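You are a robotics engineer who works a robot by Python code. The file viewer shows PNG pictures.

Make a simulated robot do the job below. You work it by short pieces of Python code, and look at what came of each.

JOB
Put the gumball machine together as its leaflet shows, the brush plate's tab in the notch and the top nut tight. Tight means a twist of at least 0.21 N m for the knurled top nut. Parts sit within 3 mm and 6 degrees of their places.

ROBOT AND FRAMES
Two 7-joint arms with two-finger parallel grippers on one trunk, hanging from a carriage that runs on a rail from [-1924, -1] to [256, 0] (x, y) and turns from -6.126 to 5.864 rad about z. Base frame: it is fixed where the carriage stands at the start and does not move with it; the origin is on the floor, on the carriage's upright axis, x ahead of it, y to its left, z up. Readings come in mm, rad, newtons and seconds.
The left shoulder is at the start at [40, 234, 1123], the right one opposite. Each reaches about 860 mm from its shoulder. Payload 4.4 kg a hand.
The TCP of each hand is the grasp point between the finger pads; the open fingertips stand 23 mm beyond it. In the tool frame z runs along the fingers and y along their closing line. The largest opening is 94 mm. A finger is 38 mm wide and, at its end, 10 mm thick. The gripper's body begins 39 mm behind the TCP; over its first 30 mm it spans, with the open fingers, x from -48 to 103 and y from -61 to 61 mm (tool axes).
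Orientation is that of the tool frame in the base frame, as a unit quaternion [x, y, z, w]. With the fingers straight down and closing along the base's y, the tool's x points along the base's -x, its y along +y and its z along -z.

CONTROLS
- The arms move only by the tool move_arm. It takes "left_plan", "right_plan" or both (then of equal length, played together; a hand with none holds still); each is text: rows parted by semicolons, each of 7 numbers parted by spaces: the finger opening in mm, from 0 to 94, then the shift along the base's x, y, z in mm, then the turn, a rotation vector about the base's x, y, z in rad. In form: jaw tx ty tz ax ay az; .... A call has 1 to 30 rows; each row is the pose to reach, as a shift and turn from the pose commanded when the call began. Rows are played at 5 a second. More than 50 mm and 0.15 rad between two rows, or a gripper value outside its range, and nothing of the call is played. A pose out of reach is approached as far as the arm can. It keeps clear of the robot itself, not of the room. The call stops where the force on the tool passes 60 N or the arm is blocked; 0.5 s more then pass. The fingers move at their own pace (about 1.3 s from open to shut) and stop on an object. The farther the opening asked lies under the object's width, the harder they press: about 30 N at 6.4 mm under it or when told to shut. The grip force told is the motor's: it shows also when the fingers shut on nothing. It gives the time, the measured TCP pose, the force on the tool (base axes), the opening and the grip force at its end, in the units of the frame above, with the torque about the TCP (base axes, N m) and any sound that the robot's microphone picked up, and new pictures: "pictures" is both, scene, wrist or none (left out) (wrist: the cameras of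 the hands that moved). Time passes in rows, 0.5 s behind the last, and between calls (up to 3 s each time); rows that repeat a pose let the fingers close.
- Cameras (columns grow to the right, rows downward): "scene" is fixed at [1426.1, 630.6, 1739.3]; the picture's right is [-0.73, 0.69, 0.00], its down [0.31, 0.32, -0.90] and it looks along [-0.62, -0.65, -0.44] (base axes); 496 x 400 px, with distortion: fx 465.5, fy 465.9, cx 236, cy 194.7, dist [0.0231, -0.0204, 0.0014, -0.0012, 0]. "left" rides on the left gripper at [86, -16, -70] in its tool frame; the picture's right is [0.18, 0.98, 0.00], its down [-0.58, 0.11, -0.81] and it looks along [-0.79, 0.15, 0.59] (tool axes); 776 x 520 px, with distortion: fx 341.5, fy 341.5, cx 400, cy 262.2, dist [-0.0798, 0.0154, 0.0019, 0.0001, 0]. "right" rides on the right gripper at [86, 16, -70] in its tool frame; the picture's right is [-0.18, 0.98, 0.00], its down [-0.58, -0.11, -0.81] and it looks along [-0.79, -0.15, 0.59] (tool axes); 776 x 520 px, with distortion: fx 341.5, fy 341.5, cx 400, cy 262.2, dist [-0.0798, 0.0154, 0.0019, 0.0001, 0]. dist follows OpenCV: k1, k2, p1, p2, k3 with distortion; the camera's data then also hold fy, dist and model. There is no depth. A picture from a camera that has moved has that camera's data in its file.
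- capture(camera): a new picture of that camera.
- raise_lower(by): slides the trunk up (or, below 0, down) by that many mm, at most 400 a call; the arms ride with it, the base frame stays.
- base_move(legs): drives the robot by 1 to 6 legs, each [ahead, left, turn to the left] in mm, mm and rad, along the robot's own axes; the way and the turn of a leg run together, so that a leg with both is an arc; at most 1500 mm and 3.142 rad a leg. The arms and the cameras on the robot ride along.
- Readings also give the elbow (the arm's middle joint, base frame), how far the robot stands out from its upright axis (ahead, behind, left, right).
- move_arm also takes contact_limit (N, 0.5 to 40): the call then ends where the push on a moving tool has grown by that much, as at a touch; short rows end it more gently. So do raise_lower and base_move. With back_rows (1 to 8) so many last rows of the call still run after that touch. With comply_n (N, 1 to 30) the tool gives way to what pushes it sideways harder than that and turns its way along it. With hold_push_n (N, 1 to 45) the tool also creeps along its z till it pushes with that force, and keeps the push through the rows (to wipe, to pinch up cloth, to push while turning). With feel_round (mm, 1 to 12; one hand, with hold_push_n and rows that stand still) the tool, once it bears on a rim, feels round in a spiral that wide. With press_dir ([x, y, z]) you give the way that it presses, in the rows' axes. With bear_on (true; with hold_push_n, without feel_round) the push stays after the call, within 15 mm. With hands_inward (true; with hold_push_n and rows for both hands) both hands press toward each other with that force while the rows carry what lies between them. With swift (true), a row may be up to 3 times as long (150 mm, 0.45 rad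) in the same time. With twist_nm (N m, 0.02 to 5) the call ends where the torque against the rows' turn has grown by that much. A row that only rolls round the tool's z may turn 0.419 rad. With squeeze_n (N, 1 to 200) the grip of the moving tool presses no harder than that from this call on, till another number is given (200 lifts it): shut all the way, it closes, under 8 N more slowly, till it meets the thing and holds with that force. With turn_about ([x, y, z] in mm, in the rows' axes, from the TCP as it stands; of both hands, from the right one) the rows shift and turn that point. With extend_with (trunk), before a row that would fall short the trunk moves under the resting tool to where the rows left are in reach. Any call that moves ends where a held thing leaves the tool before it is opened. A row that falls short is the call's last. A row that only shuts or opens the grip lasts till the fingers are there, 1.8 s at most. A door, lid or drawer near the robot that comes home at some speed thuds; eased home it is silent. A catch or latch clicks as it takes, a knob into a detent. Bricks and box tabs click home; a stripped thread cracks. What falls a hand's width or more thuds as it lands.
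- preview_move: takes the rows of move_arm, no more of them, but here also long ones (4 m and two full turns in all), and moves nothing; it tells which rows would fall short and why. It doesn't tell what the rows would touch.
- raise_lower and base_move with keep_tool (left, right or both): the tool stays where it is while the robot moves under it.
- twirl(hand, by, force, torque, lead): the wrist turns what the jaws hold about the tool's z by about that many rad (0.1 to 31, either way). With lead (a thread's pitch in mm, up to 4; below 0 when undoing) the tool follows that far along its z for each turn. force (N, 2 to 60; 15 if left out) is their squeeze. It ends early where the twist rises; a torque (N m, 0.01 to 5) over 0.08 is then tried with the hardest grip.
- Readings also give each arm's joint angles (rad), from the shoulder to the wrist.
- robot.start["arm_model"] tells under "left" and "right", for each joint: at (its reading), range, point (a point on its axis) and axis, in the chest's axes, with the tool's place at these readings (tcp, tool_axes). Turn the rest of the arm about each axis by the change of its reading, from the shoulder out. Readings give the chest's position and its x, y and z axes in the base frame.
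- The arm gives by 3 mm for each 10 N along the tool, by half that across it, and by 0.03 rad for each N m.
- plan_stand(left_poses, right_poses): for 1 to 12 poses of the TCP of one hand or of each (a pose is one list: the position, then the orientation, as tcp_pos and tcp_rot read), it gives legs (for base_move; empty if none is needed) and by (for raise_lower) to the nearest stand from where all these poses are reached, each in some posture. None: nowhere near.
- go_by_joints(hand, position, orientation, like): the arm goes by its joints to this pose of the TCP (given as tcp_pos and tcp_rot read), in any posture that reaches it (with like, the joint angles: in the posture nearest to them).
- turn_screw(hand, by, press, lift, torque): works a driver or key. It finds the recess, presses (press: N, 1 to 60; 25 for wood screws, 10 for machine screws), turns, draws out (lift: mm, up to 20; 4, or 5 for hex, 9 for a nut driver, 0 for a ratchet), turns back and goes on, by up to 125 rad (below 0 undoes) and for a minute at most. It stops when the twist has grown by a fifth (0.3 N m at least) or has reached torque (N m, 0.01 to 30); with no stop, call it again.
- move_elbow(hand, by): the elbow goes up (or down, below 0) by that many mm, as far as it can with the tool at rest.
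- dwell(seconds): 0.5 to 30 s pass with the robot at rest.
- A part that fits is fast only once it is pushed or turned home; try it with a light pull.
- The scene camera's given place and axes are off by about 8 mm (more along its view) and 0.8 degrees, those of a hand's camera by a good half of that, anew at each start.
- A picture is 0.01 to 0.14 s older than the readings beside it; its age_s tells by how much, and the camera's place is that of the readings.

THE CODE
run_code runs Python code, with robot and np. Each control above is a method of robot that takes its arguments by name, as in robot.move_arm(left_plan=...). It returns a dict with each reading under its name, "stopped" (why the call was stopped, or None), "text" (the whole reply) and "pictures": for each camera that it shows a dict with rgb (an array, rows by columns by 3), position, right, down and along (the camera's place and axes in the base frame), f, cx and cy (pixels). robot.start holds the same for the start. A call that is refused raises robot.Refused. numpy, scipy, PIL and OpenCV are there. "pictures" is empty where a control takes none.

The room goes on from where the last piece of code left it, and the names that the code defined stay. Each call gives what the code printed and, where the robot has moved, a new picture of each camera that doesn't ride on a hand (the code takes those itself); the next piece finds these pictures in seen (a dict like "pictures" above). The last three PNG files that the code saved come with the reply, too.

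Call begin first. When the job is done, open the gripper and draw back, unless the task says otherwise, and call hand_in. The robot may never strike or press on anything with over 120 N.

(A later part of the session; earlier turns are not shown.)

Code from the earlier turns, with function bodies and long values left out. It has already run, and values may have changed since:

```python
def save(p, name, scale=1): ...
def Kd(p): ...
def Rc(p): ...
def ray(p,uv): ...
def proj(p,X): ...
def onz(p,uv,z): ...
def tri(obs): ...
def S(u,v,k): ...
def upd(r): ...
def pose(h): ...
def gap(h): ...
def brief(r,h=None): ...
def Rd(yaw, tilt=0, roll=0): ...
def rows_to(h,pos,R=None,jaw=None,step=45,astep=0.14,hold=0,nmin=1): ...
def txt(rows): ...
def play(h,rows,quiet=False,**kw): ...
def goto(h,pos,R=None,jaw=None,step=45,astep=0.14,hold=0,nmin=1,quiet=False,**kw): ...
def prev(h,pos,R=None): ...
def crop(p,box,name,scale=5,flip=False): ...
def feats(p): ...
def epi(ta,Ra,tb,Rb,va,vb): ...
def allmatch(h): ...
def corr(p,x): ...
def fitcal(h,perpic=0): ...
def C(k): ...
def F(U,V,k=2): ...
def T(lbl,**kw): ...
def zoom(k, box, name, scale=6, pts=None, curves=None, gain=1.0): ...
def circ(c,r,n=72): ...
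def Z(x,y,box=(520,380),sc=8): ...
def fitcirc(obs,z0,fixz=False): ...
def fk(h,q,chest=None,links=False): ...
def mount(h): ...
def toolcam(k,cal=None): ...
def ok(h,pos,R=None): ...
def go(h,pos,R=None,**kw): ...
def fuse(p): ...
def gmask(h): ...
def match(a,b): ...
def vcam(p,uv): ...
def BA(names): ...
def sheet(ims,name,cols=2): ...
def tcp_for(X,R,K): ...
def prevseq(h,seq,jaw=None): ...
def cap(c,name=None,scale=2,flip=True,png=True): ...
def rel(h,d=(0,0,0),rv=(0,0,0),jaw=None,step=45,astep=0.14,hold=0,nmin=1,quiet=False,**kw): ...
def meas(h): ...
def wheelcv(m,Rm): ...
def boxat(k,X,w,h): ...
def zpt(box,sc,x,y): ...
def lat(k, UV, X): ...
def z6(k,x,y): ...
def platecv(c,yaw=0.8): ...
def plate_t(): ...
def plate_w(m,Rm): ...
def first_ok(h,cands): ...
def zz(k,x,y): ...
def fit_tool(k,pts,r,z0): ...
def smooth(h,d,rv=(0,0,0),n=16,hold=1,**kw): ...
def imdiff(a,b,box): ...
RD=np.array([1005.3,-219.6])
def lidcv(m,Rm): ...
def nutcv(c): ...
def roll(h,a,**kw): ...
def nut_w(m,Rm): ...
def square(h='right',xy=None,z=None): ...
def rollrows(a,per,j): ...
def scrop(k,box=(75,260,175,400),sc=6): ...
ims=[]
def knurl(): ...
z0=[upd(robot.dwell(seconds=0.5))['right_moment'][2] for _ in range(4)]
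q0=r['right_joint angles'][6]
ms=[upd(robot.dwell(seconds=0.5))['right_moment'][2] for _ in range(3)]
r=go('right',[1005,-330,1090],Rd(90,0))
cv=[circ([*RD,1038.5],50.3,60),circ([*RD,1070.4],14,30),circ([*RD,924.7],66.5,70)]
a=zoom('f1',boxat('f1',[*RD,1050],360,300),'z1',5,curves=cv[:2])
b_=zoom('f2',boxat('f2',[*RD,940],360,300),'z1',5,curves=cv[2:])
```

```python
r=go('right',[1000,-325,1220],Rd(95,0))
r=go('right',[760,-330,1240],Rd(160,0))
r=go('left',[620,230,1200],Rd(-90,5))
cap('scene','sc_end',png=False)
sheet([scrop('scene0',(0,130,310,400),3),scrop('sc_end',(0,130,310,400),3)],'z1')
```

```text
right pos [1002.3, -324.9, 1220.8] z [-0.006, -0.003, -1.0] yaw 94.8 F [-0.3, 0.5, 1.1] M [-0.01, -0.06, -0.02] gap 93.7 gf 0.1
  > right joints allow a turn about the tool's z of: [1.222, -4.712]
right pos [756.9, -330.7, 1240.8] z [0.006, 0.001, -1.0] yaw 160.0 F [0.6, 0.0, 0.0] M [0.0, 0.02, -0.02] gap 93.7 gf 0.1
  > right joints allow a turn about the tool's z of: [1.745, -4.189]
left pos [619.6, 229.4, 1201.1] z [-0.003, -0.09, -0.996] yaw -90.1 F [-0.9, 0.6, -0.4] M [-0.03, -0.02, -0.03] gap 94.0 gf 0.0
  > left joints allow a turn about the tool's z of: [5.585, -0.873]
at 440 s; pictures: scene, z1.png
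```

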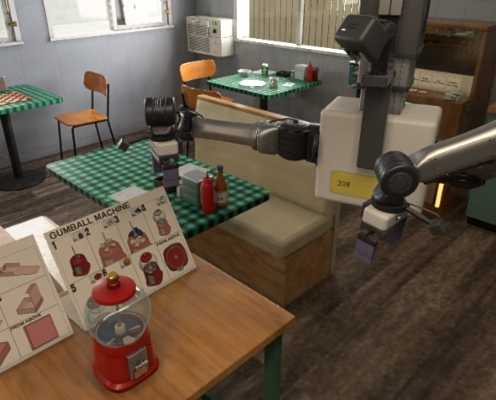

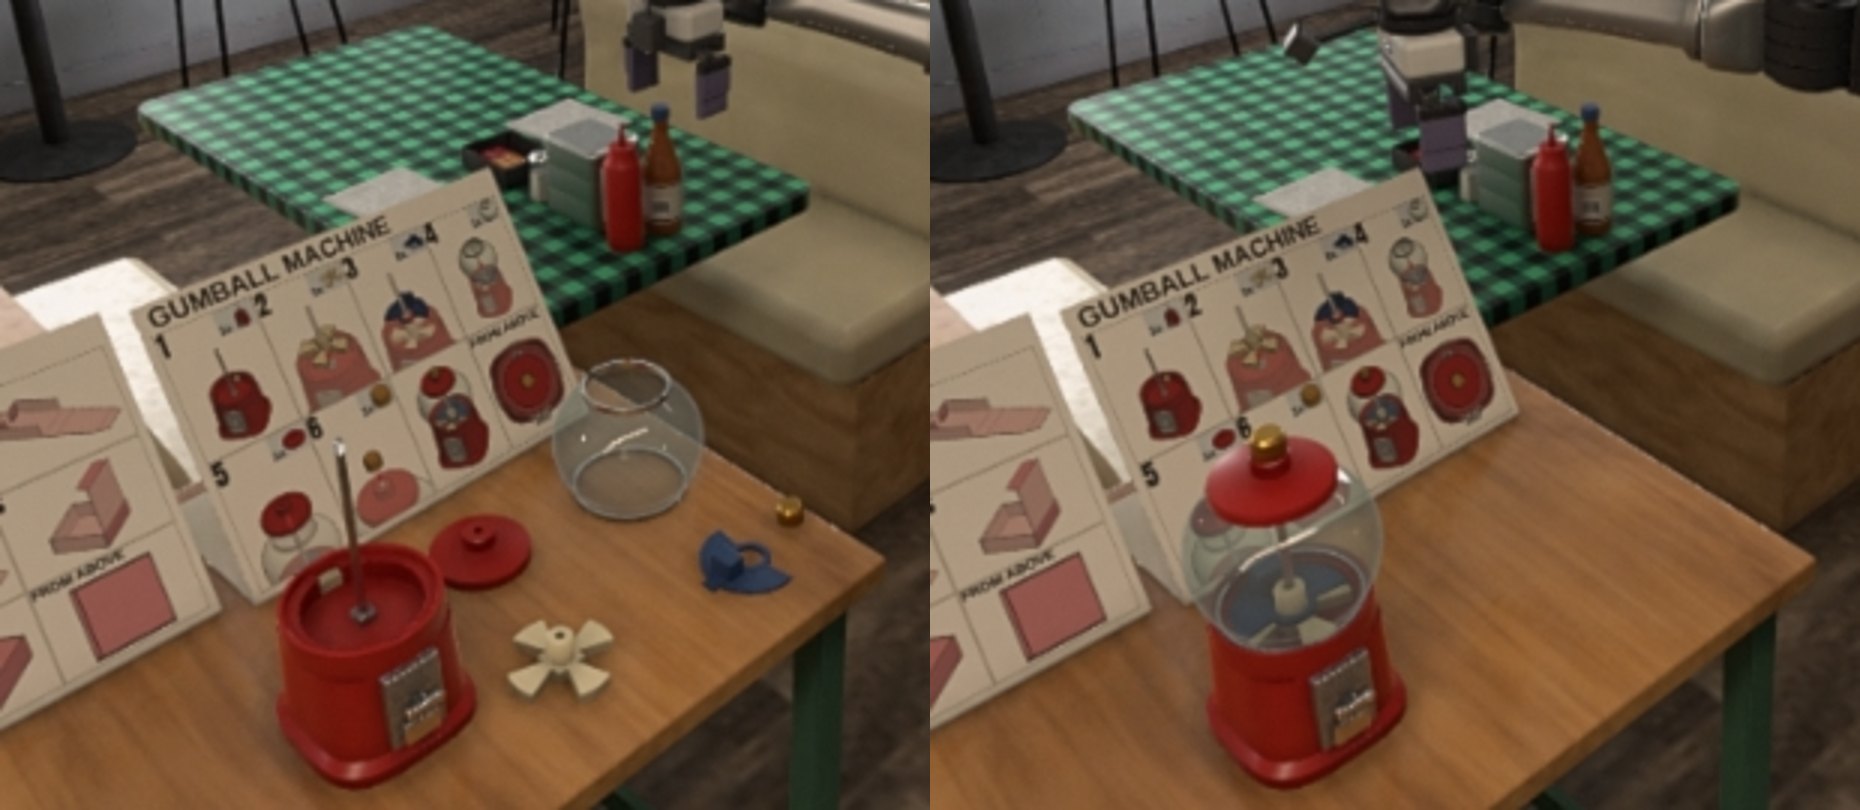

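Request:
hand_in()

```text
Handed in.
```

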